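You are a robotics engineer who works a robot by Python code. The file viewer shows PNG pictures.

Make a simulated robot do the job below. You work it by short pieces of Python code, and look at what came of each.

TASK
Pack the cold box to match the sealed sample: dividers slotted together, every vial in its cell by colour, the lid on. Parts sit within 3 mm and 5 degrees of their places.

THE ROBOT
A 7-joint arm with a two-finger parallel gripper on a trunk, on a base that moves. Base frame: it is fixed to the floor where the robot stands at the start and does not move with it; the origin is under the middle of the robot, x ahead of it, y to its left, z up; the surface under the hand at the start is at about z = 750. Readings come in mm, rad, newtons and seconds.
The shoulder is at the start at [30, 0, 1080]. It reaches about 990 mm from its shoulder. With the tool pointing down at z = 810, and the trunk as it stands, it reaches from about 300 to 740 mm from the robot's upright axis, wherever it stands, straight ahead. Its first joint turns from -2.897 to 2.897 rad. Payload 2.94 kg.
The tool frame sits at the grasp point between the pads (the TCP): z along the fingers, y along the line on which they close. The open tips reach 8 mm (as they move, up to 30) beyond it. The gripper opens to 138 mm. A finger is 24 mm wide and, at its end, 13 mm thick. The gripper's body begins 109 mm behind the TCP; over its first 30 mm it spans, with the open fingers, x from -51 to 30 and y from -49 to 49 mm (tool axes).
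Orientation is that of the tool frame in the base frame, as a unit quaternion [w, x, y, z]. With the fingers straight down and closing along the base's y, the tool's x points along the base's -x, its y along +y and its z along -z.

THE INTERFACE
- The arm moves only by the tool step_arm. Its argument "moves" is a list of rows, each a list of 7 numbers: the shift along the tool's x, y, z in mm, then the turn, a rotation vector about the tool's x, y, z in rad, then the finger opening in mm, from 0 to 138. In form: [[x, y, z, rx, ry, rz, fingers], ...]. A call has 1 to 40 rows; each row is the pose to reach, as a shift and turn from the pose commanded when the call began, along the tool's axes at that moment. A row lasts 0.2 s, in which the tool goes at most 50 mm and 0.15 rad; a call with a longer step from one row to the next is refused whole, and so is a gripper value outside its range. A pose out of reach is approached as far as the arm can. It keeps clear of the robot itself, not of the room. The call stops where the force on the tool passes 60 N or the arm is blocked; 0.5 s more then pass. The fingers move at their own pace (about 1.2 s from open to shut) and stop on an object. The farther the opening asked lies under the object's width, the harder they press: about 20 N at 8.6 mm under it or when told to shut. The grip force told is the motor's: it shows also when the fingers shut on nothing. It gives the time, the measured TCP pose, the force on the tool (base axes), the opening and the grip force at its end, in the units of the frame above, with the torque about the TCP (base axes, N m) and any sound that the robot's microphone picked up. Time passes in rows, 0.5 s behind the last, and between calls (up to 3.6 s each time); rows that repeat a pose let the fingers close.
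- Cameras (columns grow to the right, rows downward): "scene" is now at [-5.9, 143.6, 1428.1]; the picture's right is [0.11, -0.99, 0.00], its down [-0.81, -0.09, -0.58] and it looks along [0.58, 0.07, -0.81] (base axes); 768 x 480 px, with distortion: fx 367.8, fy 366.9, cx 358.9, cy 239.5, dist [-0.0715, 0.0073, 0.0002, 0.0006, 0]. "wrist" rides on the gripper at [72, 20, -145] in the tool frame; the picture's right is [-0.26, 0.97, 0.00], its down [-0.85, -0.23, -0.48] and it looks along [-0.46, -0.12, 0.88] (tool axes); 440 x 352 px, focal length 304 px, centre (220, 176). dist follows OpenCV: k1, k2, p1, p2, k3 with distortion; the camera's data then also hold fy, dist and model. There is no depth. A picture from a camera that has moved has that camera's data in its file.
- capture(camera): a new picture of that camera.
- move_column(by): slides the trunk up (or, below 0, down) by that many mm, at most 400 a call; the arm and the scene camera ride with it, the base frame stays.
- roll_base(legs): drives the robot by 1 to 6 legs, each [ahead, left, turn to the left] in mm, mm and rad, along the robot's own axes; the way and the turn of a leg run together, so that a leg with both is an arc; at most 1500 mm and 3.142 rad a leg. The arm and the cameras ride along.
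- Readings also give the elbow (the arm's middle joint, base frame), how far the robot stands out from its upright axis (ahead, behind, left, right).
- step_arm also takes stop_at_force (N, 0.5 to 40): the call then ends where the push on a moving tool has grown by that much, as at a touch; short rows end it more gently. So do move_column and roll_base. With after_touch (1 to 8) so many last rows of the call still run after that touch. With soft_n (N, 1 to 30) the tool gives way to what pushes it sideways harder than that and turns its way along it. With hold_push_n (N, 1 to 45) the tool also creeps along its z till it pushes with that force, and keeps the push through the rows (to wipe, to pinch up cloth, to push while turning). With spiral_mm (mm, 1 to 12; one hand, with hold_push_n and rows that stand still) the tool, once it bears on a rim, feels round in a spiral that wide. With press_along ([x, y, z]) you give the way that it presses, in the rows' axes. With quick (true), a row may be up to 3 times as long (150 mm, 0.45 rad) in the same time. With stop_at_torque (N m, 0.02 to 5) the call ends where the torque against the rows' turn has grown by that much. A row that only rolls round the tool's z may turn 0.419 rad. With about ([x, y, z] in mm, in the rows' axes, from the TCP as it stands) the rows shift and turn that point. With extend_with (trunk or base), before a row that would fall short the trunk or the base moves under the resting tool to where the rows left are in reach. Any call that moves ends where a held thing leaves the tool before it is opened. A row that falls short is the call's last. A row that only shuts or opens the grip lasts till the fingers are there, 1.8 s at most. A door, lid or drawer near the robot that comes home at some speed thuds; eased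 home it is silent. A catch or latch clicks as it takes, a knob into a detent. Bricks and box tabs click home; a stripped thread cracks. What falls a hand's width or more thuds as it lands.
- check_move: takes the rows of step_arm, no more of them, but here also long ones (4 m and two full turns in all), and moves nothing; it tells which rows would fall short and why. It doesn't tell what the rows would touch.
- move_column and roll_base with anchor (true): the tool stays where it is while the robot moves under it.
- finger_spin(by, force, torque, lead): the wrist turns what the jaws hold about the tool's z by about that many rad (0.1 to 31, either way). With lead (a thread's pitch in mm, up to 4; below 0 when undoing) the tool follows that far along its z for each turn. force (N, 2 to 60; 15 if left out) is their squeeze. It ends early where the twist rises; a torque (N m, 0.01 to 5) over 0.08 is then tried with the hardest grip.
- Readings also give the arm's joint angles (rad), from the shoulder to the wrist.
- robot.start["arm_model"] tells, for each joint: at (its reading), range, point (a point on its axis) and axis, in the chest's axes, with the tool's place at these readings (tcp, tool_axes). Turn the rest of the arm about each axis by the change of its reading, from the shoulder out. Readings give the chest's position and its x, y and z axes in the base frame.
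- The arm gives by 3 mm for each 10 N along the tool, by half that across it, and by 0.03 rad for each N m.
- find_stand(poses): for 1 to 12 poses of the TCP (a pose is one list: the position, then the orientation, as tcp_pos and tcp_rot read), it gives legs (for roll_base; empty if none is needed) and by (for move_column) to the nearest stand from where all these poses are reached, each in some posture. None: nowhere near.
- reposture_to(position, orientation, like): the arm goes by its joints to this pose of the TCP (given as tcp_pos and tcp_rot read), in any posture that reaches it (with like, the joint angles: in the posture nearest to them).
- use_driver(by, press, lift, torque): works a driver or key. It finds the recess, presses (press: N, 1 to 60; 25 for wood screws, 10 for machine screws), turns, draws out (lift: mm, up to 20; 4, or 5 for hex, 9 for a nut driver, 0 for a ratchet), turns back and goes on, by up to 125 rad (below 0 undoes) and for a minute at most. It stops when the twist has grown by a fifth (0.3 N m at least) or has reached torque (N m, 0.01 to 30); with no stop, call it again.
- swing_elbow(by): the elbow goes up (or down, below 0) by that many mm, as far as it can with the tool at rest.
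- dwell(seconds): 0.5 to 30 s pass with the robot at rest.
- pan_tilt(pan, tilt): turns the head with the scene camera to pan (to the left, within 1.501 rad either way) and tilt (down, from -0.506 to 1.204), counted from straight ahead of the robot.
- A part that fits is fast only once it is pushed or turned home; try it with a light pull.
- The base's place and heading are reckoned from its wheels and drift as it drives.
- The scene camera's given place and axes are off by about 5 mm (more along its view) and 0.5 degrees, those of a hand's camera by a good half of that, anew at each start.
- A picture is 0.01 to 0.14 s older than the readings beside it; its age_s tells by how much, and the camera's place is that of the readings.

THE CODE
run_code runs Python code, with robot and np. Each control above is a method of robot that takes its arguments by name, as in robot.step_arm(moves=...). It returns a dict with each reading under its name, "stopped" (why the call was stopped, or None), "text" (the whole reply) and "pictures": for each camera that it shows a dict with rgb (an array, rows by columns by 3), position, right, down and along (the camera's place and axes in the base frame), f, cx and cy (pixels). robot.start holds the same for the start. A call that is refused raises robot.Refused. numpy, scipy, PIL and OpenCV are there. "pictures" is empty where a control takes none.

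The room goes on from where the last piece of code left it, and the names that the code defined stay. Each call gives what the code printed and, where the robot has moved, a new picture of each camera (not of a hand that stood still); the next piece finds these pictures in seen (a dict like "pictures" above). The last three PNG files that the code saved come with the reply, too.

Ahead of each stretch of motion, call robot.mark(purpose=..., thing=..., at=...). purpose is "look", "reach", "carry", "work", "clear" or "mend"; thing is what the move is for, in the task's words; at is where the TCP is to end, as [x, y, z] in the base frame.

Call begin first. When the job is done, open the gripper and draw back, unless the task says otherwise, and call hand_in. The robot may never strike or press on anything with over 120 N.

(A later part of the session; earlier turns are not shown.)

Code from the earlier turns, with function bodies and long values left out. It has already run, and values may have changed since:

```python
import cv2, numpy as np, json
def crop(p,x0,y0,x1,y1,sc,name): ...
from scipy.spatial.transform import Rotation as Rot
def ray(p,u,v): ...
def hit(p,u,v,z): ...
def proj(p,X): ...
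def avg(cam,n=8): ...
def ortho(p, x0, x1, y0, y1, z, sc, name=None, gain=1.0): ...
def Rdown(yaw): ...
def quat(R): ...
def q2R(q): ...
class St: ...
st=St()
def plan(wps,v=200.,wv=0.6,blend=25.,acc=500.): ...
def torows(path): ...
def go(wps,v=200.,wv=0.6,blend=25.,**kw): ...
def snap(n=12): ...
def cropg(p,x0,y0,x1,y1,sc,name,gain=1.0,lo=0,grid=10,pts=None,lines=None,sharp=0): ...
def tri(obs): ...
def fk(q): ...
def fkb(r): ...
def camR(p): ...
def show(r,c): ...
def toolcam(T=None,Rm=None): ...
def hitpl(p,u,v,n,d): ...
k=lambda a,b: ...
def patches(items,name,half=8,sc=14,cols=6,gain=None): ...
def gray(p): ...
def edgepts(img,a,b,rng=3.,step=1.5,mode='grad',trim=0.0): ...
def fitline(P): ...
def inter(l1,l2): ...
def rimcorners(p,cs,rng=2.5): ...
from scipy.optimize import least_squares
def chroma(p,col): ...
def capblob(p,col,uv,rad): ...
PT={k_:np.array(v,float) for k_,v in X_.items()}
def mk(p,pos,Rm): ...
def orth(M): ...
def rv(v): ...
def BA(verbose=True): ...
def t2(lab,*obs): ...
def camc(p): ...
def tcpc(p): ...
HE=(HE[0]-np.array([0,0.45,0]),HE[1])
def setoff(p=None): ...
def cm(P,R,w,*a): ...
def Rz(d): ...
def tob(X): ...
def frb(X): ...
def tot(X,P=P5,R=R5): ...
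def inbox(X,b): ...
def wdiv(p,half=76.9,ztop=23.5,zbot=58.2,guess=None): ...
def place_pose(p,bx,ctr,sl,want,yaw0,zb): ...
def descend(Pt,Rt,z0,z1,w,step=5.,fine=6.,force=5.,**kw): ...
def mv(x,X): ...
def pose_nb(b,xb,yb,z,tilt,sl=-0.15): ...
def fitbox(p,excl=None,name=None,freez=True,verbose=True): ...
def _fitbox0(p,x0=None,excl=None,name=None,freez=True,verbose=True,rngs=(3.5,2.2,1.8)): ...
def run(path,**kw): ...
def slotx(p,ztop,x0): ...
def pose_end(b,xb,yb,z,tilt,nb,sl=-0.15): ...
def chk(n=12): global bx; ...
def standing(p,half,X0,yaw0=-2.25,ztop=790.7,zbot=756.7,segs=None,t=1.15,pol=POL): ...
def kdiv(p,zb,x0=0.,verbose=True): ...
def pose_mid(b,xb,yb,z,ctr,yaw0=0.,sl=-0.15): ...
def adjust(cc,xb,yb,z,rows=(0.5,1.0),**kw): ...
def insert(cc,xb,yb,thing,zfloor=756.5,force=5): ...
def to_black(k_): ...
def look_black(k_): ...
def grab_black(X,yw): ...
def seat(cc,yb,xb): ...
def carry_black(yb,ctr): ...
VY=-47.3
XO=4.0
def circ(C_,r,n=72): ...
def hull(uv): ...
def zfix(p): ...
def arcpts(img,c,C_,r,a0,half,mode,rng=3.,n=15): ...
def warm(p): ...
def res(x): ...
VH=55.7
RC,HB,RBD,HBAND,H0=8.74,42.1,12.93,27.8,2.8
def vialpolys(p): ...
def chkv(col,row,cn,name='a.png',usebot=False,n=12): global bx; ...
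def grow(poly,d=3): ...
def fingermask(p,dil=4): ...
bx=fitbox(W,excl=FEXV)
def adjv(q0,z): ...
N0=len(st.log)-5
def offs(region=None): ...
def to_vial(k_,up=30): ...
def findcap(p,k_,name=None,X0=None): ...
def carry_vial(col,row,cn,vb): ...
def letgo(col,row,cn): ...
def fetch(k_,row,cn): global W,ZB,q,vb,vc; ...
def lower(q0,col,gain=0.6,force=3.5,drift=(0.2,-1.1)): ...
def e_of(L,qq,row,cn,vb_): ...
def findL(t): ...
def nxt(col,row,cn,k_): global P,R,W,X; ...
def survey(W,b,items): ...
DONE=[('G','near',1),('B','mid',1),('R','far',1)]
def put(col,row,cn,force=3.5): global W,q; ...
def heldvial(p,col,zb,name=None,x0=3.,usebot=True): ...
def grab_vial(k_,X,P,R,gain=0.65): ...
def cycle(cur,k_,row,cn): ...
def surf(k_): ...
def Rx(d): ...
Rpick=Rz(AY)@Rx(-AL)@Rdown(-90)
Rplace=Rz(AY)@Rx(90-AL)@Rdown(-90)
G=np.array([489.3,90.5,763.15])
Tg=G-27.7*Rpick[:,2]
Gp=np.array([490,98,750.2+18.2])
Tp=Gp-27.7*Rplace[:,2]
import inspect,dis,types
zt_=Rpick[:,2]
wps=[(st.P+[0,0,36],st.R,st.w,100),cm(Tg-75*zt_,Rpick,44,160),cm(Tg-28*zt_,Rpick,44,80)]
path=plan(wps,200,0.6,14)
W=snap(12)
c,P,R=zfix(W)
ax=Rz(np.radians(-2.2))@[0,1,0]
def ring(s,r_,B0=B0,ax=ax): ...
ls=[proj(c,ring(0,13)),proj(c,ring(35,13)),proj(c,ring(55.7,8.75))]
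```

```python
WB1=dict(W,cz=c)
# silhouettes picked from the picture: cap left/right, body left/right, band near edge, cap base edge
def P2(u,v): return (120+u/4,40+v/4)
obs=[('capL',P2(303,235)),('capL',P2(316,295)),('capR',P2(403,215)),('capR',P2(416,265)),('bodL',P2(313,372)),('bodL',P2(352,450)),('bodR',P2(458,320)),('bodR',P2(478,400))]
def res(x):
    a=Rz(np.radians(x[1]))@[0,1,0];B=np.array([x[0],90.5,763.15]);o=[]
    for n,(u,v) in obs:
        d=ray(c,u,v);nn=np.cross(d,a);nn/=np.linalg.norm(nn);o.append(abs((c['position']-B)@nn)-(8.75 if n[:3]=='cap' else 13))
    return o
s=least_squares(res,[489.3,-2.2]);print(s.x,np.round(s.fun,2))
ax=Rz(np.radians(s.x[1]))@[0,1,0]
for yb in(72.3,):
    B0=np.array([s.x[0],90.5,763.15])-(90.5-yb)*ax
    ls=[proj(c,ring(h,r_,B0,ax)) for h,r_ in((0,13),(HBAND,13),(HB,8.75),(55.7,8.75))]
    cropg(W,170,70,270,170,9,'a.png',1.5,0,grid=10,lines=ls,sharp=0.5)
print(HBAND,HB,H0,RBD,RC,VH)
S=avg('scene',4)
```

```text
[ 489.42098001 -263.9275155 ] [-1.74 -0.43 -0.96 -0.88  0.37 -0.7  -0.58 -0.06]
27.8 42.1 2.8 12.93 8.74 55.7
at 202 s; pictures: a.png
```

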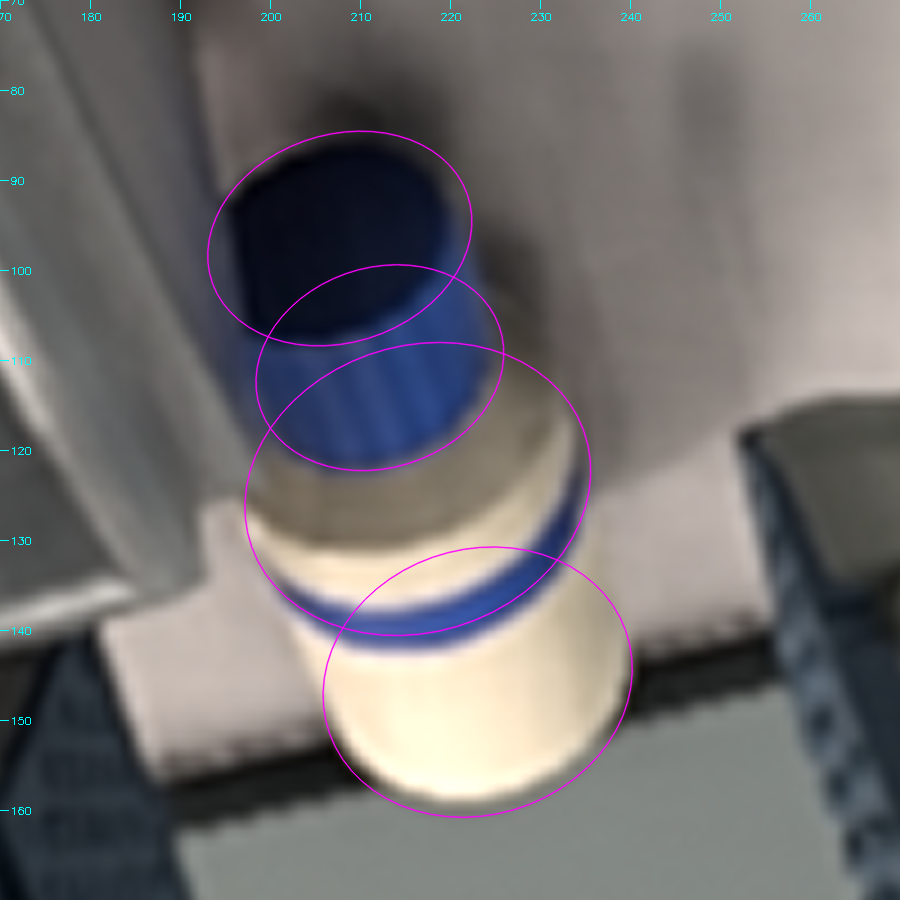

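```python
st.dP=P-st.P;st.dR=R@st.R.T
Rp=Rz(-1.5)@Rpick;Tg2=G-27.7*Rp[:,2]+[0.3,0.3,0.3]
robot.mark(purpose="reach",thing="blue vial",at=[float(x) for x in Tg2])
r=go([cm(Tg2,Rp,44,60)],stop_at_force=5)
W=snap(8);c,P,R=zfix(W);print(np.round(P,1),np.round(Tg2,1));print('vial grip point in tool',np.round((G-P)@R,1),'lowest corner z',round((P+R@[12,0,29.3])[2],1))
ls=[proj(c,ring(h,r_,B0,ax)) for h,r_ in((0,13),(HBAND,13),(HB,8.75),(55.7,8.75))]
cropg(W,120,40,360,280,4,'a.png',1.6,0,grid=20,lines=ls,sharp=0.5)
```

```text
t 203.4 cmd [487.5 104.8 791.1] tcp-cmd [ 0.5 -0.1 -6.2] [ 0.16 -0.19 -0.08] fk-cmd [ 0.8  1.7 -7.1] [ 0.18 -0.08  0.07] cam-cmd [ 0.9  0.2 -4.9] [ 0.26 -0.24 -0.13]
   F [-0.1, 0.0, -0.2] T [0.02, -0.01, 0.01] w 43.6 ff 0.1 stopped None chest z 1078.9 q [-0.386, 0.84, -0.349, 1.873, -0.569, 0.67, 2.255]
[488.9 105.3 785. ] [490.6 106.7 786.1]
vial grip point in tool [ 0.4  1.3 26.3] lowest corner z 754.1
at 203 s; pictures: scene, wrist, a.png
```

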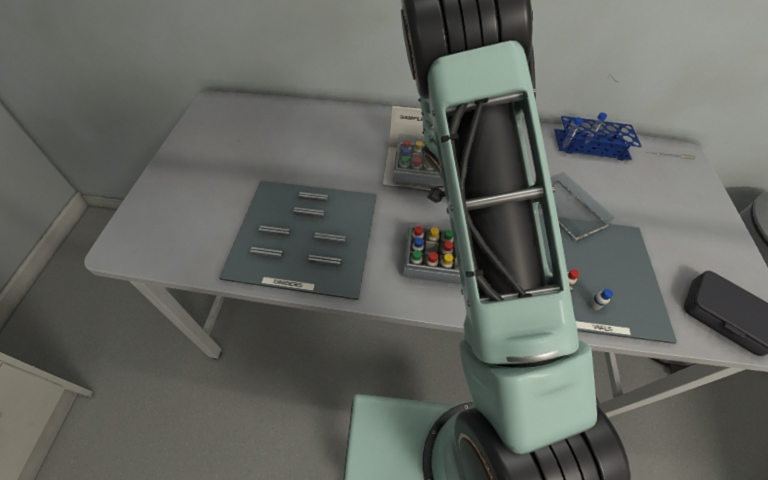

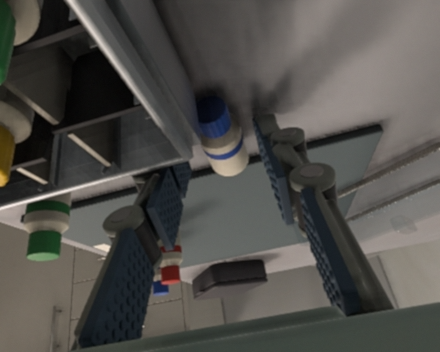

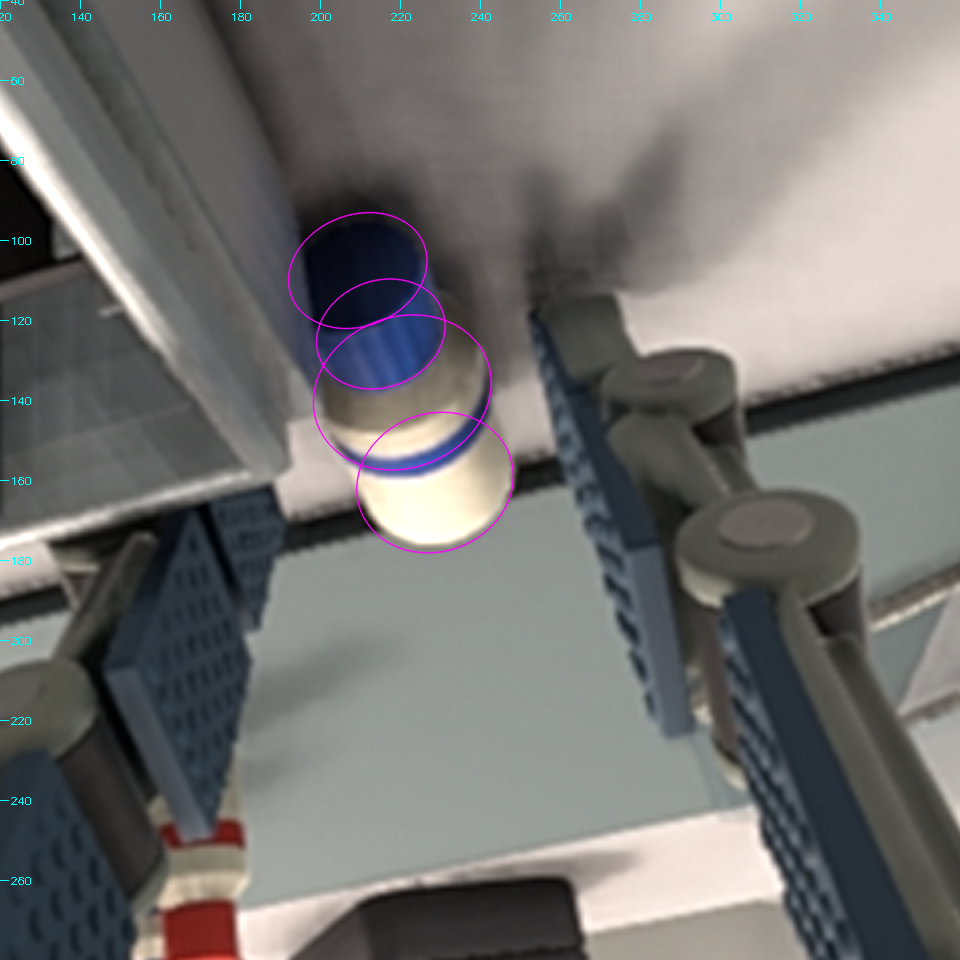

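```python
st.dP=P-st.P;st.dR=R@st.R.T
r=run([(st.P,st.R,16.)])
W=snap(12);c,P,R=zfix(W);print(np.round(P,1));print('vial grip point in tool',np.round((G-P)@R,1))
ax2=np.cross(R[:,1],[0,0,1]);ax2/=np.linalg.norm(ax2);ax2*=np.sign(ax2[1]);Gc=G-R[:,1]*((G-P)@R[:,1]);B2=Gc-18.2*ax2
ls=[proj(c,ring(h,r_,B2,ax2)) for h,r_ in((H0,13),(HBAND,13),(HB,8.75),(55.7,8.75))]
cropg(W,160,70,290,200,7,'a.png',1.6,0,grid=20,lines=ls,sharp=0.5)
```

```text
t 204.2 cmd [487.5 104.8 791.1] tcp-cmd [ 0.3 -0.2 -6.1] [ 0.06 -0.24  0.02] fk-cmd [ 1.3  0.9 -6.9] [ 0.17 -0.19  0.05] cam-cmd [ 0.7  0.1 -4.9] [ 0.26 -0.25 -0.13]
   F [0.7, -0.7, -0.1] T [-0.02, 0.01, 0.03] w 24.8 ff 16.2 stopped None chest z 1078.9 q [-0.386, 0.84, -0.351, 1.873, -0.569, 0.668, 2.255]
    mean force [0.41, 0.08, 0.05]
[488.7 105.2 785.1]
vial grip point in tool [ 0.6  1.5 26.4]
at 204 s; pictures: scene, wrist, a.png
```

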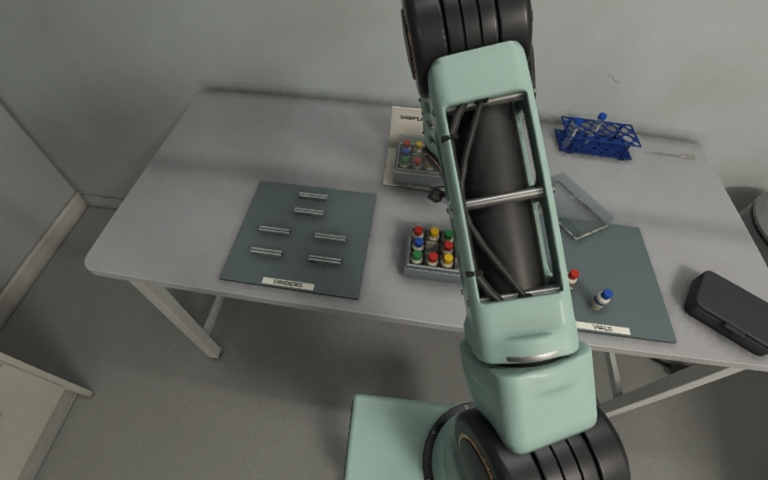

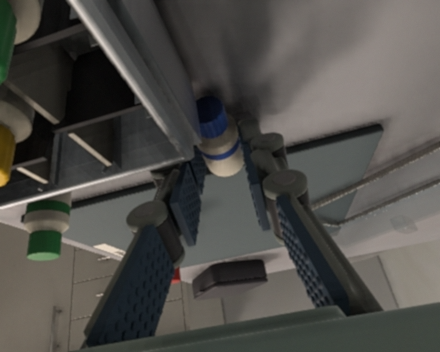

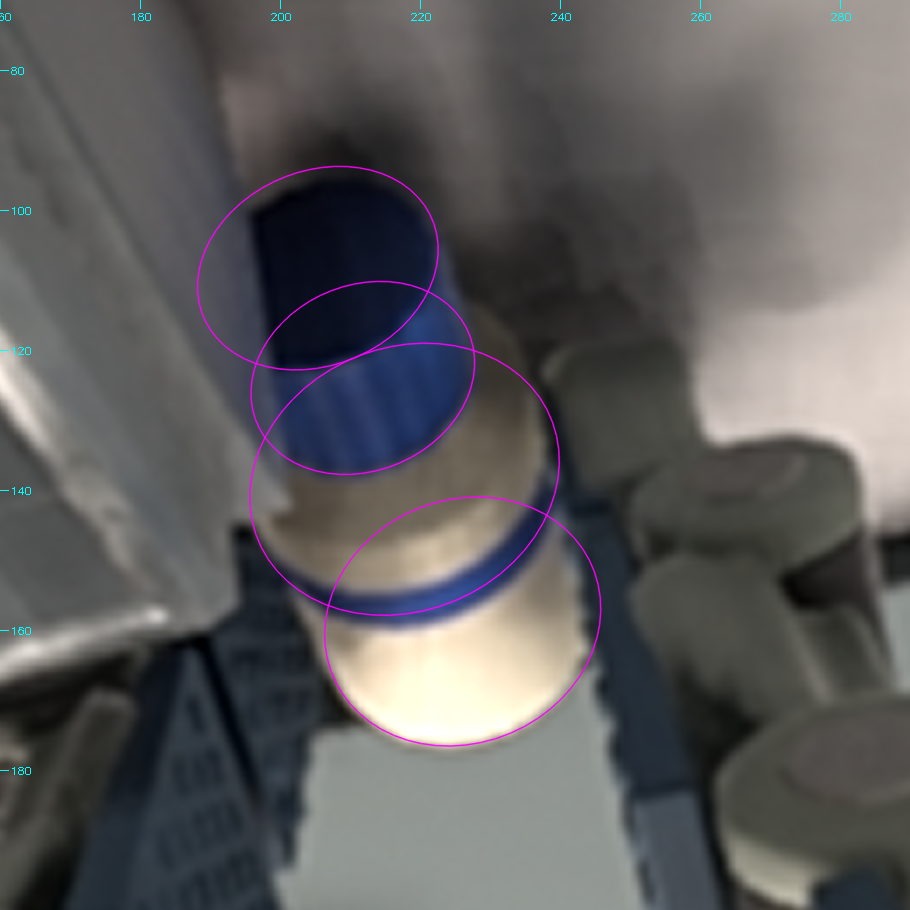

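```python
st.dP=P-st.P;st.dR=R@st.R.T
g_t=(Gc-P)@R;a_t=ax2@R;b_t=(B2-P)@R;print(g_t,a_t,b_t)
# final orientation: vial axis vertical, closing direction as now
k=np.cross(ax2,[0,0,1]);Rf=rv(k/np.linalg.norm(k)*np.arccos(ax2[2]))@R
print(np.round(Rf,3),np.round(Rf@a_t,3))
Gs=[(0,Gc+[0.5,-2,20]),(0.25,np.array([490,89,792.])),(0.5,np.array([490,92,793.])),(0.75,np.array([490,95,788.])),(1,np.array([490,97,779.]))]
wps=[]
for f,g in Gs:
    Ri=rv(k/np.linalg.norm(k)*np.arccos(ax2[2])*f)@R
    wps.append(cm(g-Ri@g_t,Ri,16.,90))
path=plan(wps,90,0.6,10)
for P_,R_,w_ in path:
    Pm=P_+st.dP;Rm=st.dR@R_
    cc=np.array([Pm+Rm@[a,b,-109] for a in(-51,30) for b in(-49,49)])
    print(np.round(Pm,1),'bottom',np.round(Pm+Rm@b_t,1),'captop',np.round(Pm+Rm@(b_t+55.7*a_t),1),'body low',np.round(cc[cc[:,2].argmin()]))
print(robot.check_move(moves=torows(path))['text'])
```

```text
[5.63759091e-01 1.99376747e-14 2.63633627e+01] [ 8.19414417e-01 -1.02405741e-17 -5.73201547e-01] [-1.43495833e+01  3.71044982e-14  3.67956309e+01]
[[ 0.039  0.998  0.056]
 [ 0.572 -0.069  0.817]
 [ 0.819 -0.    -0.573]] [0. 0. 1.]
[489.  104.1 796.2] bottom [486.9  71.3 774.3] captop [490.5 126.9 774.3] body low [446. 194. 868.]
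[489.4 101.8 807. ] bottom [487.4  70.4 783.2] captop [491.  125.9 786.5] body low [446. 187. 884.]
[489.7  99.1 810.9] bottom [487.9  70.7 783.5] captop [491.5 125.4 793.5] body low [445. 175. 897.]
[490.   96.3 814.8] bottom [488.5  71.4 784.2] captop [491.9 124.5 800.6] body low [445. 161. 909.]
[490.2  93.7 817.7] bottom [488.9  72.6 784.3] captop [492.2 123.4 807. ] body low [444. 147. 919.]
[490.   91.4 818.2] bottom [489.   74.5 782.6] captop [492.1 122.2 811.1] body low [443. 132. 925.]
[489.8  89.2 818.5] bottom [489.1  76.7 781.1] captop [491.9 120.6 815.2] body low [437.  36. 925.]
[489.6  87.  818.5] bottom [489.2  79.  779.8] captop [491.7 118.6 818.9] body low [436.  22. 917.]
[489.4  85.  816.3] bottom [489.3  81.7 776.9] captop [491.5 116.3 820.5] body low [435.   9. 906.]
[489.2  83.  813.6] bottom [489.4  84.4 774.1] captop [491.3 113.6 821.5] body low [434.  -3. 893.]
[489.   81.1 810.8] bottom [489.5  87.1 771.8] captop [491.  110.5 822.3] body low [433. -14. 879.]
[488.9  79.3 806.7] bottom [489.6  90.  768.6] captop [490.8 107.2 821.6] body low [433. -23. 863.]
[488.7  77.7 801.7] bottom [489.8  92.9 765.2] captop [490.5 103.6 819.9] body low [432. -31. 845.]
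[488.6  76.1 796.7] bottom [489.9  95.5 762.4] captop [490.2  99.6 817.9] body low [432. -37. 826.]
[488.5  75.1 793.6] bottom [490.   97.  760.8] captop [490.   97.  816.5] body low [431. -40. 814.]
every row is in reach
at 204 s; pictures: scene, wrist
```

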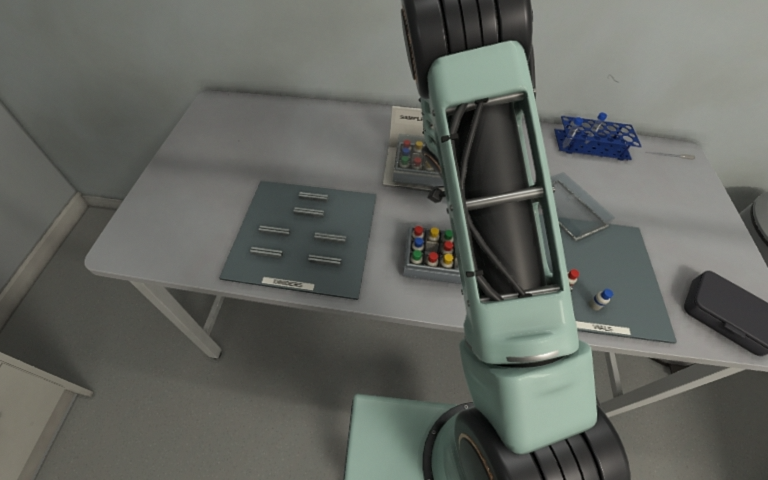

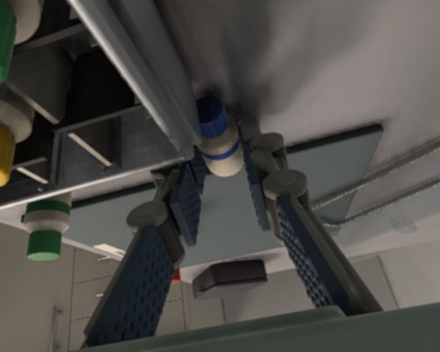

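```python
robot.mark(purpose="carry",thing="blue vial",at=[float(x) for x in (np.array([490,97,768.4])-Rf@g_t)])
r=run(path)
W=snap(12);c,P,R=zfix(W);print(np.round(P,1),'axis',np.round(R@a_t,3),'bottom',np.round(P+R@b_t,1))
def ringt(h,r_):
    e1=np.array([0,1.,0]);e2=np.cross(a_t,e1);t=np.linspace(0,2*np.pi,60);return b_t+h*a_t+r_*(np.cos(t)[:,None]*e1+np.sin(t)[:,None]*e2)
tc=toolcam(*HE)
ls=[proj(tc,ringt(h,r_)) for h,r_ in((H0,13),(HBAND,13),(HB,8.75),(55.7,8.75))]
cropg(W,160,70,290,200,7,'a.png',1.6,0,grid=20,lines=ls,sharp=0.5)
```

```text
t 207.7 cmd [487.3  74.7 799.6] tcp-cmd [-1.3 -0.9 -5.9] [0.37 0.07 0.05] fk-cmd [ 0.3 -0.8 -6.9] [0.36 0.15 0.02] cam-cmd [-0.  -3.3 -6.9] [0.35 0.06 0.06]
   F [-1.2, -0.2, -0.1] T [0.01, -0.02, 0.03] w 24.8 ff 16.2 stopped None chest z 1079.4 q [1.002, 1.178, 0.497, 1.407, 0.319, 1.232, 0.791]
[487.5  72.2 793.4] axis [ 0.005 -0.002  1.   ] bottom [488.7  94.2 760.6]
at 208 s; pictures: scene, wrist, a.png
```

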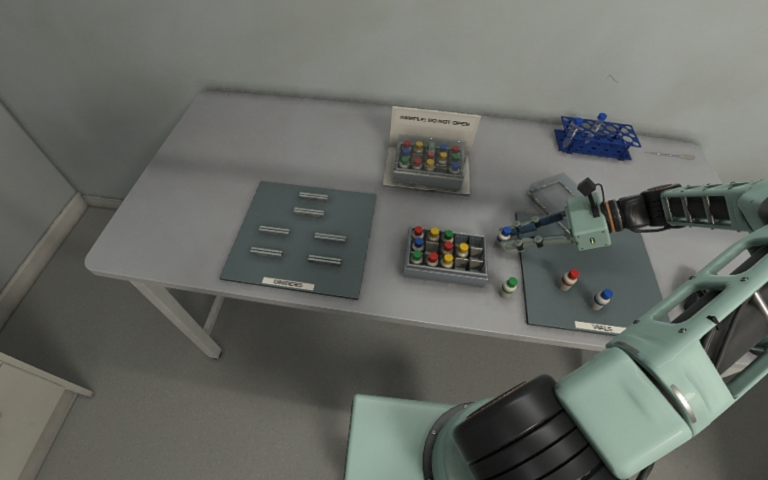

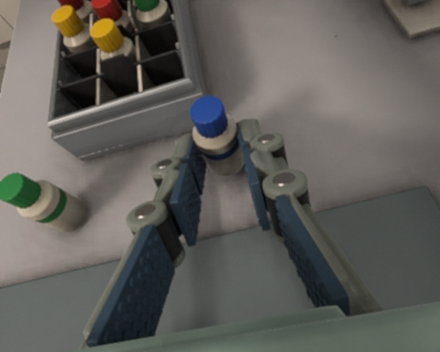

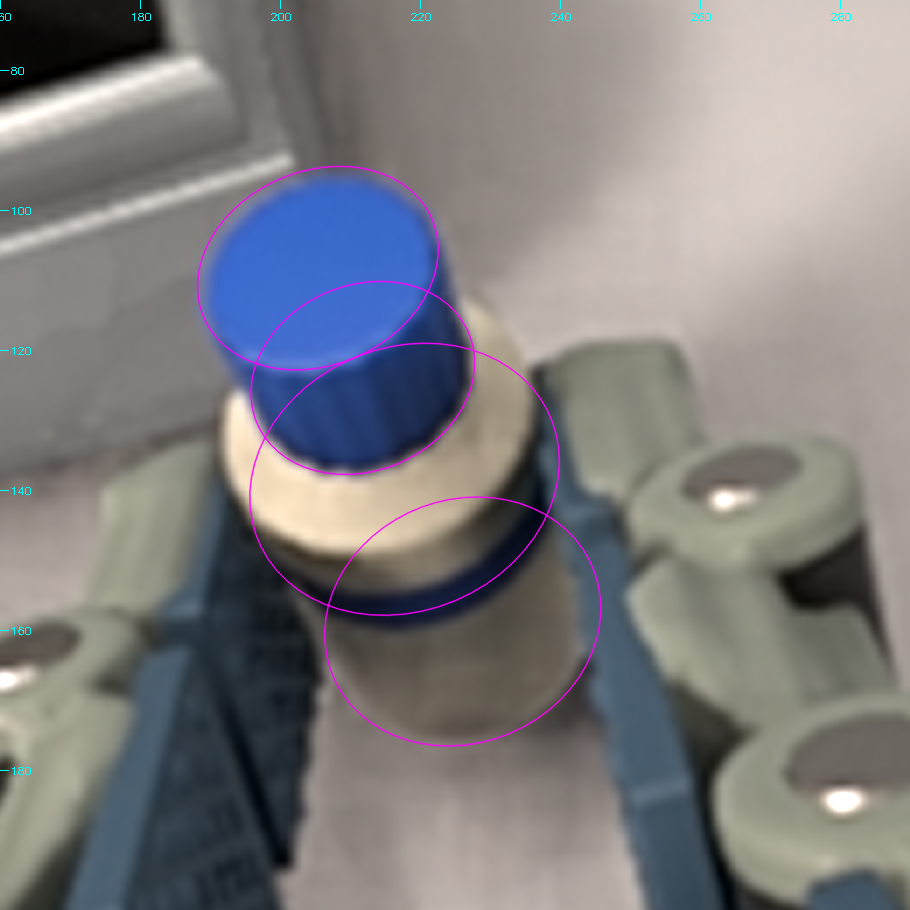

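```python
st.dP=P-st.P;st.dR=R@st.R.T
r=run([(st.P-[0,0,z],st.R,16.) for z in (3,6,8,9.5,11,12.5,14,15.5)],stop_at_force=2.5)
W=snap(12);c,P,R=zfix(W);print(np.round(P,1),'axis',np.round(R@a_t,3),'bottom',np.round(P+R@b_t,1))
cropg(W,160,70,290,200,7,'a.png',1.6,0,grid=20,lines=ls,sharp=0.5)
```

```text
STOP: stopped in row 6: the force on the tool changed by as much as was asked; the commanded pose now lies on the row's line, as far along as the tool got
t 209.3 cmd [487.3  74.7 791.1] tcp-cmd [ 1.1  0.2 -7. ] [ 0.33  0.1  -0.02] fk-cmd [ 1.4  0.9 -6.8] [0.29 0.14 0.01] cam-cmd [ 2.4  0.2 -5.8] [ 0.29  0.22 -0.01]
   F [0.9, -0.2, -0.4] T [0.03, -0.03, 0.02] w 24.8 ff 16.8 stopped stopped in row 6: the force on the tool changed by as much as was asked; the commanded pose now lies on the row's line, as far along as the tool got chest z 1079.4 q [0.995, 1.194, 0.492, 1.4, 0.319, 1.222, 0.785]
    stopped in row 6 the force on the tool changed by as much as was asked; the commanded pose now lies on the row's line, as far along as the tool got
[489.6  75.6 784.9] axis [ 0.008 -0.001  1.   ] bottom [490.8  97.5 752.1]
at 209 s; pictures: scene, wrist, a.png
```

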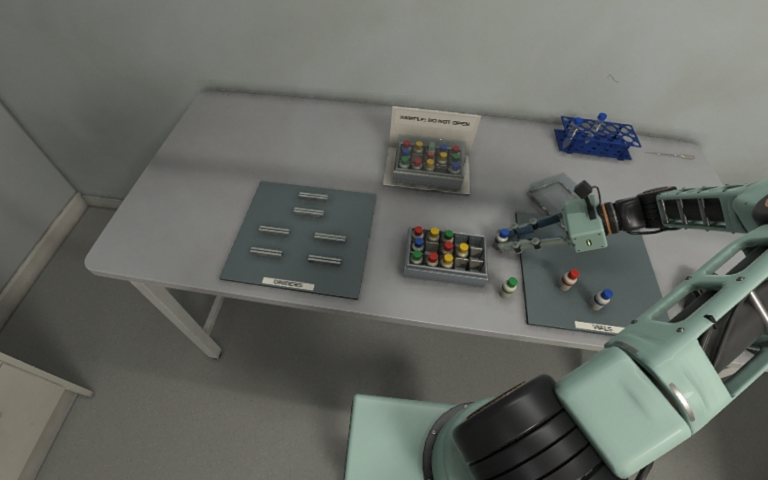

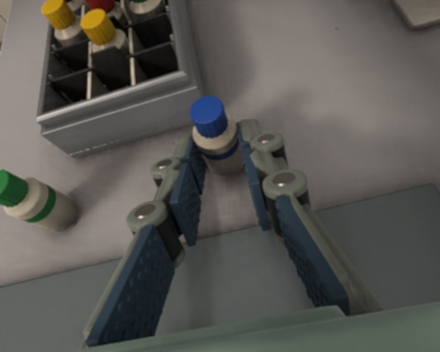

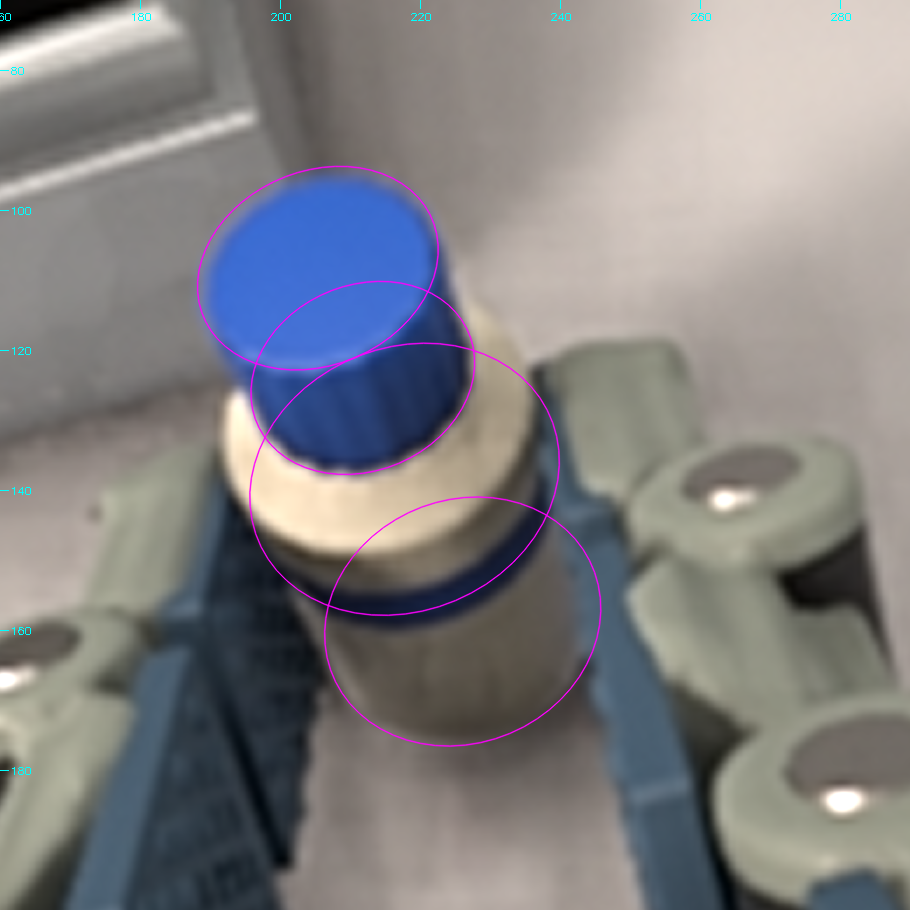

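```python
st.dP=P-st.P;st.dR=R@st.R.T
Vb=P+R@b_t
robot.mark(purpose="clear",thing="blue vial",at=[float(x) for x in P])
r=run([(st.P,st.R,46.)])
W=snap(12);c,P,R=zfix(W)
X0=np.r_[Vb[:2],750.2]
ls2=[proj(c,circ(X0+[0,0,h],r_)) for h,r_ in((H0,13),(HBAND,13),(HB,8.75),(55.7,8.75))]
cropg(W,160,70,290,200,7,'a.png',1.6,0,grid=20,lines=ls2,sharp=0.5)
PT['BL']=np.r_[Vb[:2],799.]
Rt=Rdown(VY);Xt=PT['BL'][:2]-(Rt@[XO,0,0])[:2];zt=750.2+VH
k=np.cross(R[:,2],[0,0,-1]);Rm=rv(k/np.linalg.norm(k)*np.arccos(-R[2,2])*0.5)@R
wps=[cm(np.r_[Vb[:2],812]-29.5*Rm[:,2],Rm,46,110),cm([*Xt,zt+44],Rt,38,110),cm([*Xt,zt+36],Rt,38,60)]
path=plan(wps,110,0.65,10)
fp=np.array([[a,s_*b,z] for a in np.linspace(-12,12,7) for s_ in(-1,1) for b in(0,6,13) for z in np.linspace(-40,29.5,15)])
def dvial(Q,X):
    h=Q[:,2]-X[2];rr=np.linalg.norm(Q[:,:2]-X[:2],axis=1)
    d1=np.hypot(np.maximum(rr-13,0),np.maximum(h-40,0));d2=np.hypot(np.maximum(rr-8.75,0),np.maximum(h-55.7,0));return np.minimum(d1,d2).min()
for P_,R_,w_ in path:
    Pm=P_+st.dP;Rm_=st.dR@R_;f=fp.copy();f[:,1]+=np.where(np.arange(len(f))//45%2==0,-1,1)*w_/2
    print(np.round(Pm,1),w_,round(dvial(Pm+f@Rm_.T,X0),1))
print(robot.check_move(moves=torows(path))['text'])
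```

```text
t 209.8 cmd [487.3  74.7 791.1] tcp-cmd [ 1.   0.3 -7.1] [ 0.33  0.1  -0.02] fk-cmd [ 1.5  0.9 -6.8] [0.29 0.14 0.01] cam-cmd [ 2.4  0.2 -5.9] [ 0.29  0.23 -0.01]
   F [0.8, -0.7, 0.0] T [-0.03, -0.02, 0.03] w 46.2 ff 0.1 stopped None chest z 1079.4 q [0.995, 1.194, 0.492, 1.4, 0.319, 1.222, 0.785]
    mean force [-0.13, 0.29, 0.55]
[489.6  76.7 791.9] 46 9.8
[489.7  78.8 805.6] 46 10.0
[489.8  81.  819.4] 46 10.6
[489.9  83.1 833. ] 46 14.3
[490.2  84.8 839.1] 38 11.6
[490.7  86.2 840.7] 38 12.2
[491.2  87.6 842.2] 38 12.8
[491.6  89.  843.8] 38 13.5
[492.1  90.4 845.3] 38 14.4
[492.6  91.8 846.9] 38 15.3
[493.   93.2 848.4] 38 16.5
[493.4  94.5 849.2] 38 17.1
[493.5  94.6 841.9] 38 12.1
every row is in reach
at 210 s; pictures: scene, wrist, a.png
```

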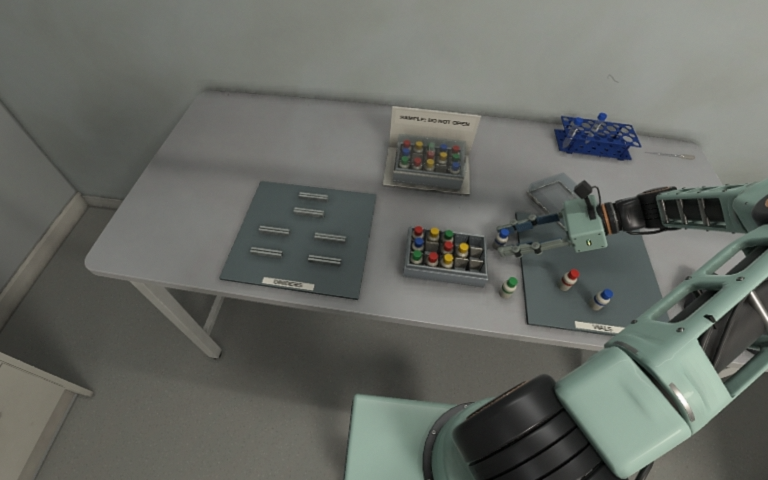

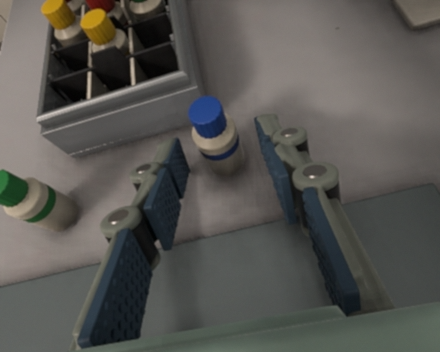

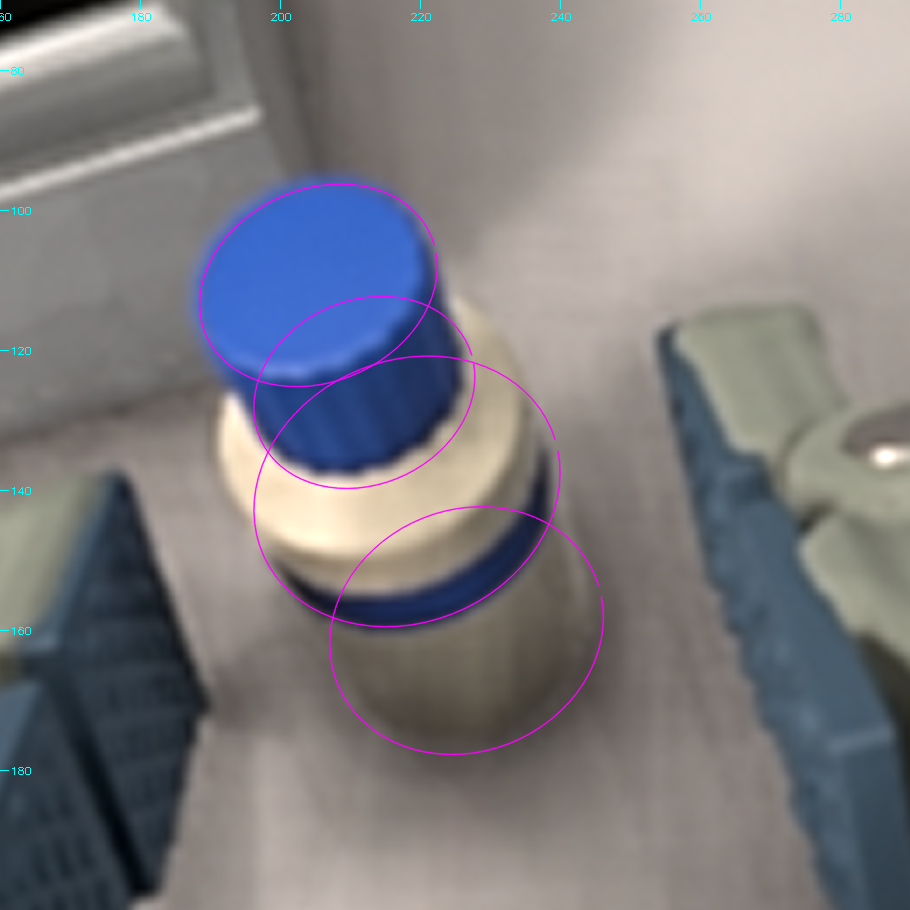

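```python
robot.mark(purpose="reach",thing="blue vial",at=[float(Xt[0]),float(Xt[1]),zt+21.7])
r=run(path)
TILTLOG=[L for L in st.log if L['R'][2,2]>-0.95];st.log[N0:]=[L for L in st.log[N0:] if L['R'][2,2]<=-0.95]
W=snap(12);X,P,R=findcap(W,'BL','a.png')
```

```text
t 212.8 cmd [491.2  93.6 848.1] tcp-cmd [ 0.6 -1.  -5.3] [0.14 0.17 0.01] fk-cmd [ 0.4 -1.  -6.1] [ 0.1   0.13 -0.02] cam-cmd [ 0.5 -0.8 -5.3] [0.12 0.19 0.02]
   F [0.2, 0.2, 0.2] T [0.0, 0.02, -0.01] w 37.5 ff 0.1 stopped None chest z 1079.4 q [0.529, 0.607, 0.351, 1.871, -0.309, 0.714, 0.829]
cap [489.29  98.56] blob [489.3   98.75] map [490.8  97.5] in tool [ 5.38  1.84 43.42]
at 213 s; pictures: scene, wrist, a.png
```

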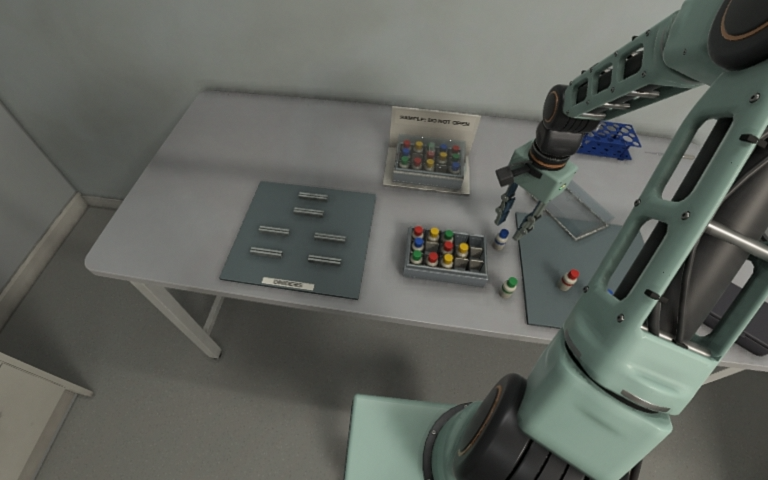

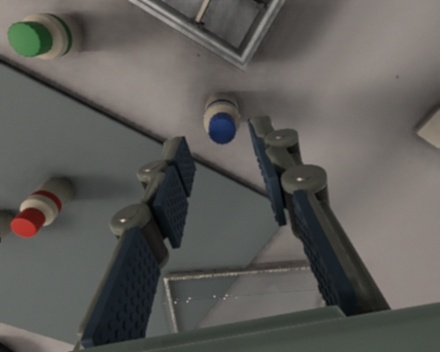

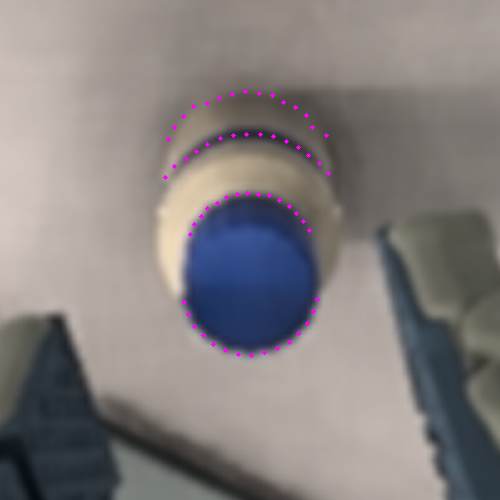

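```python
WP_BL=dict(W,cz=zfix(W)[0])
fetch('BL','far',4);survey(W,bx,DONE)
```

```text
t 214.3 cmd [491.5  95.  833.1] tcp-cmd [ 0.8  0.5 -5.8] [0.14 0.17 0.01] fk-cmd [ 0.8  0.5 -6.4] [ 0.15  0.15 -0.06] cam-cmd [ 0.8  1.  -4.9] [0.1  0.2  0.04]
   F [-0.6, 1.0, -1.0] T [-0.04, -0.01, 0.01] w 17.6 ff 16.4 stopped None chest z 1079.4 q [0.511, 0.637, 0.335, 1.873, -0.319, 0.682, 0.843]
    mean force [-0.29, -0.35, 0.13]
held: cap [4.48 0.26] bottom [ 3.21 -1.32] zb 77.3 [(15, -0.36), (15, -0.27), (15, -0.12), (15, 0.14)]
t 216.2 cmd [467.4 186.8 887.6] tcp-cmd [ 1.8  0.2 -4.1] [0.19 0.08 0.08] fk-cmd [ 2.  -0.6 -5.5] [0.11 0.15 0.  ] cam-cmd [ 1.9  1.4 -3.9] [0.15 0.07 0.18]
   F [0.3, 0.3, -0.3] T [-0.02, 0.0, -0.02] w 17.6 ff 16.4 stopped None chest z 1079.4 q [0.374, 0.456, 0.382, 1.983, -0.25, 0.747, 0.988]
box [435.58 222.73  -2.23 794.58] [(78, -0.01), (0, None), (89, -0.0), (51, 0.0)]
held: cap [ 4.64 -0.15] bottom [ 2.49 -0.9 ] zb 77.3 [(15, -0.16), (15, -0.32), (15, 0.11)]
offset from cell: by grasp [ 9.9000e-01 -1.9000e-01  8.0587e+02] by now [ 1.7900e+00 -4.0000e-01  8.0587e+02] cap [7.3000e-01 1.8000e+00 8.5387e+02]
survey {('far', 2): ([0.5, -0.4], 9), ('near', 3): ([-0.3, -0.1], 11), ('mid', 3): ([0.8, 0.6], 8), ('far', 3): ([-0.6, 0.1], 12), ('mid', 4): ([0.6, -0.4], 16)}
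at 216 s; pictures: scene, wrist, b.png, a.png
```

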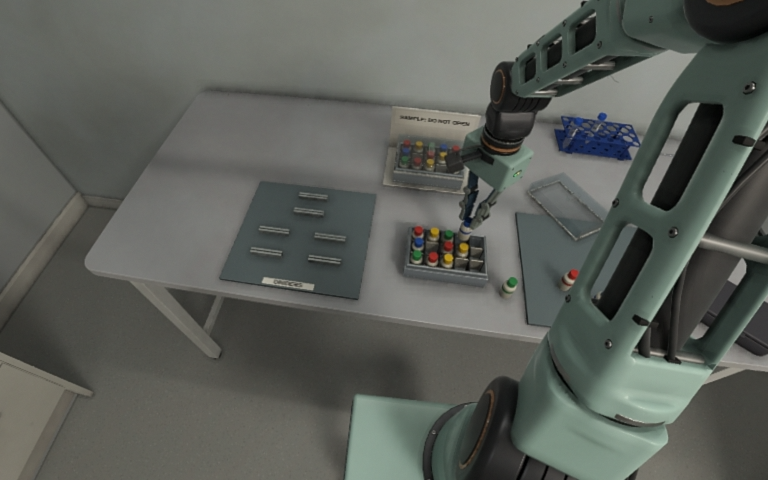

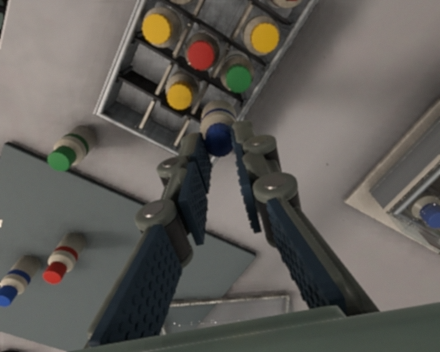

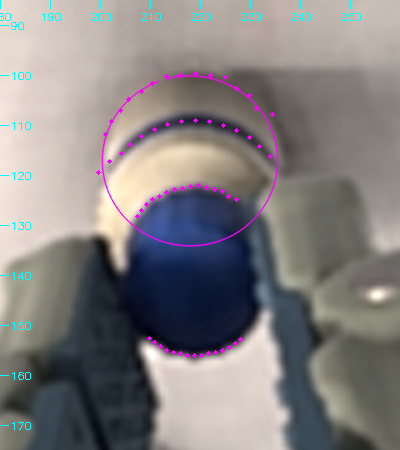

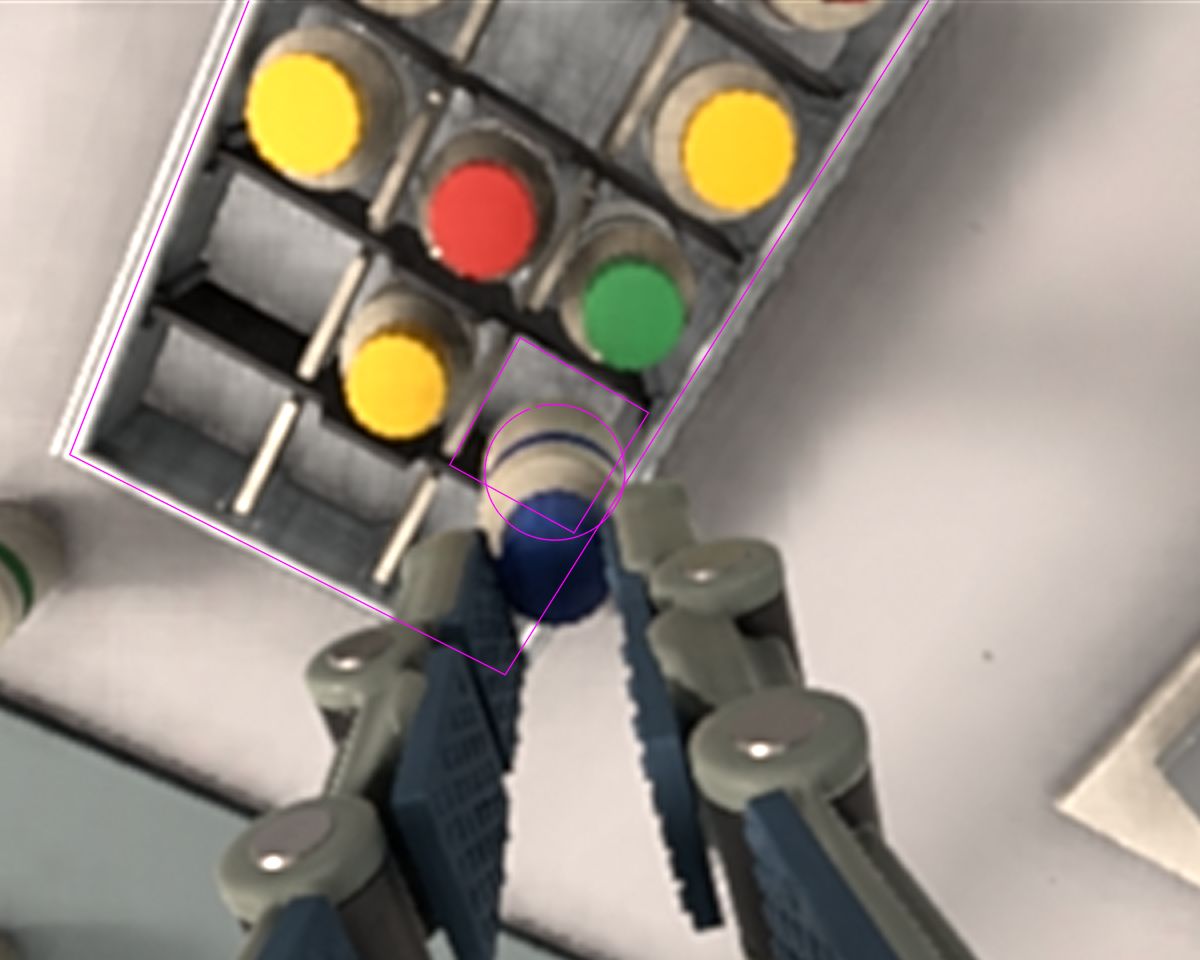

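```python
np.set_printoptions(suppress=True)
ok=put('B','far',4)
```

```text
correction [-0.57  0.32  0.  ] drift [-0.75 -0.16]
STOP: stopped in row 13: the force on the tool changed by as much as was asked; the commanded pose now lies on the row's line, as far along as the tool got
t 219.3 cmd [466.9 187.1 839.8] tcp-cmd [ 0.9  0.3 -4.6] [0.19 0.08 0.08] fk-cmd [ 0.9  0.2 -5. ] [0.17 0.1  0.11] cam-cmd [ 0.5  0.8 -4. ] [ 0.24 -0.09  0.11]
   F [-0.1, -0.3, -0.2] T [-0.03, 0.01, 0.01] w 17.6 ff 16.2 stopped stopped in row 13: the force on the tool changed by as much as was asked; the commanded pose now lies on the row's line, as far along as the tool got chest z 1079.7 q [0.354, 0.552, 0.361, 2.009, -0.323, 0.634, 1.049]
    stopped in row 13 the force on the tool changed by as much as was asked; the commanded pose now lies on the row's line, as far along as the tool got
box [435.86 222.71  -2.44 793.89] [(94, -0.01), (0, None), (112, 0.05), (60, -0.0)]
held: cap [ 4.32 -0.18] bottom [ 2.88 -0.7 ] zb 77.3 [(15, -0.17), (15, -0.1), (15, 0.01)]
offset from cell: by grasp [ -0.53  -0.12 758.66] by now [  0.14   0.08 758.66] cap [ -0.71   1.55 806.65]
survey {('far', 2): ([0.8, -0.2], 12), ('near', 3): ([-0.7, -0.2], 13), ('mid', 3): ([0.7, 0.7], 10), ('mid', 4): ([0.7, -0.1], 20)}
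DOWN [1.52 1.15] [0.58 0.96]
at 219 s; pictures: scene, wrist, a.png
```

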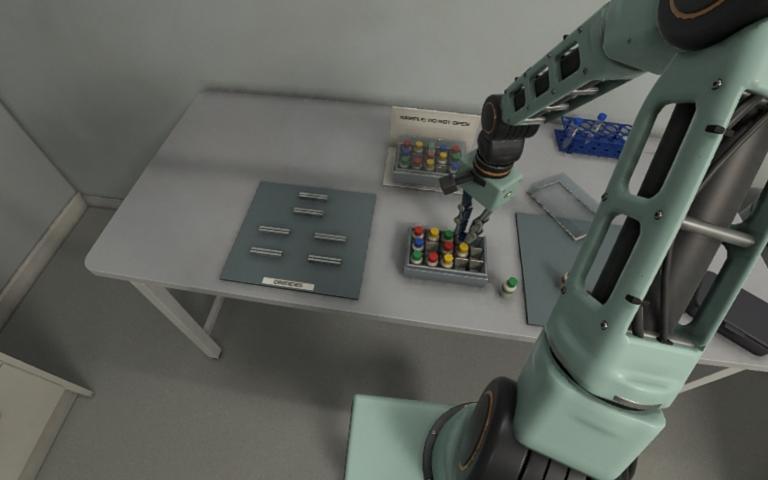

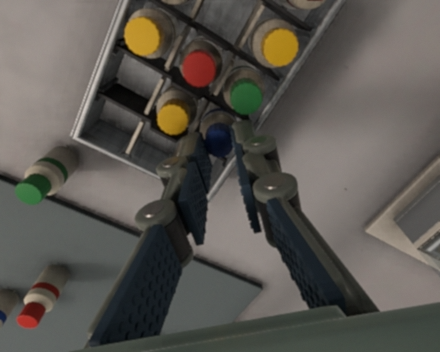

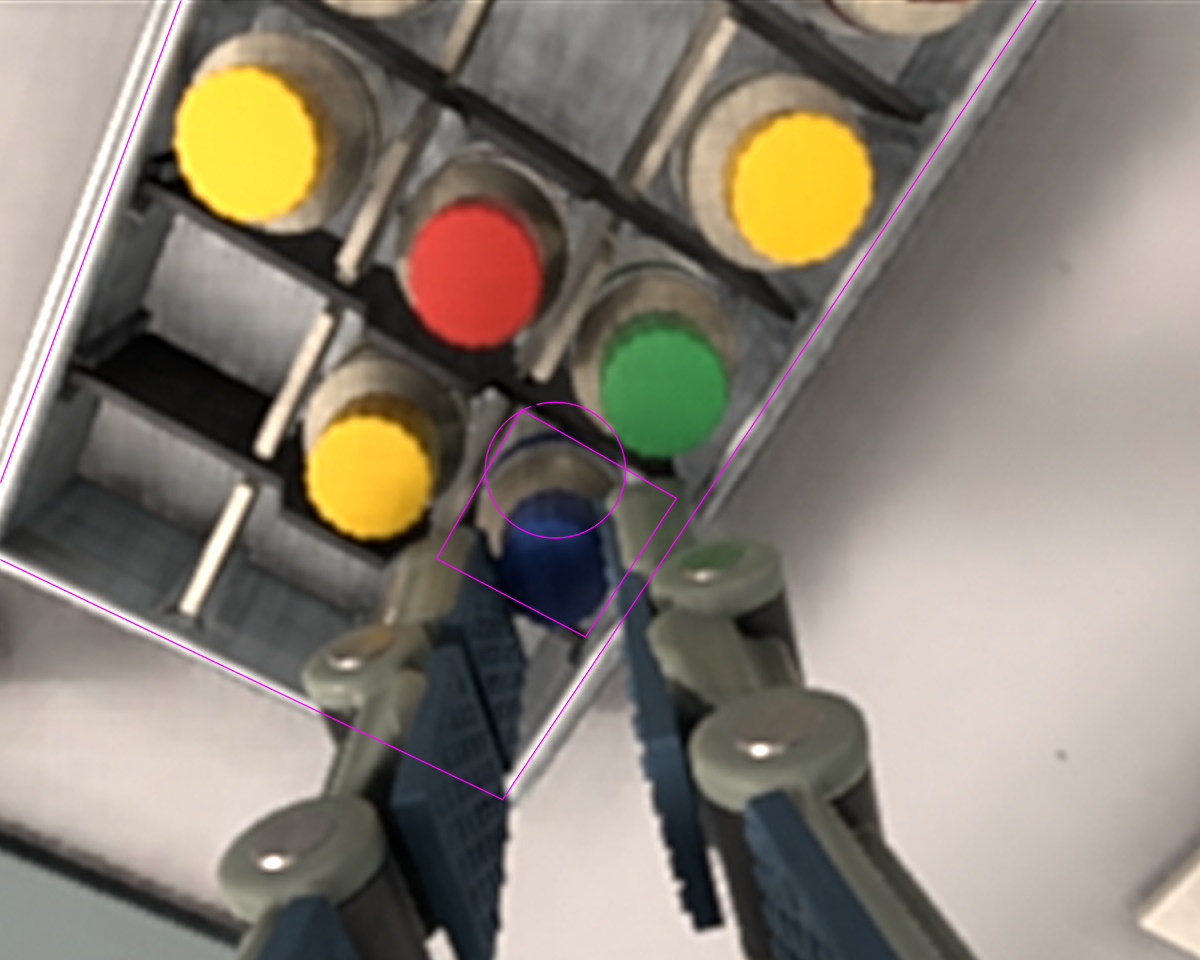

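```python
nxt('B','far',4,'B2')
WP_B2=dict(W,cz=zfix(W)[0])
```

```text
t 219.8 cmd [466.9 187.1 839.8] tcp-cmd [ 0.9  0.3 -4.7] [0.19 0.08 0.08] fk-cmd [-0.2  0.  -5. ] [ 0.15  0.22 -0.03] cam-cmd [ 0.4  0.8 -4.1] [ 0.24 -0.09  0.12]
   F [0.3, -0.2, -0.5] T [0.02, 0.0, -0.01] w 24.3 ff 0.1 stopped None chest z 1080.2 q [0.354, 0.552, 0.36, 2.011, -0.323, 0.634, 1.051]
    mean force [0.06, -0.12, 0.14]
box [435.83 222.78  -2.39 793.99] [(94, 0.01), (0, None), (92, 0.01), (51, 0.0)]
standing at [ 30.7  -30.63] off its place by [-0.4   0.47]
t 222.4 cmd [360.2 -91.1 853.1] tcp-cmd [ 1.   0.5 -5.8] [ 0.08  0.09 -0.  ] fk-cmd [ 0.9  0.2 -6.7] [0.08 0.08 0.05] cam-cmd [ 0.7  0.7 -5. ] [0.17 0.13 0.12]
   F [0.5, 0.6, -0.2] T [-0.02, -0.02, -0.01] w 37.4 ff 0.1 stopped None chest z 1080.0 q [0.993, 0.536, 0.305, 1.974, -0.253, 0.665, 0.3]
cap [357.6  -87.04] blob [357.7  -87.31] map [358.4 -87.6] in tool [ 4.26 -0.79 41.87]
at 222 s; pictures: scene, wrist, a.png
```

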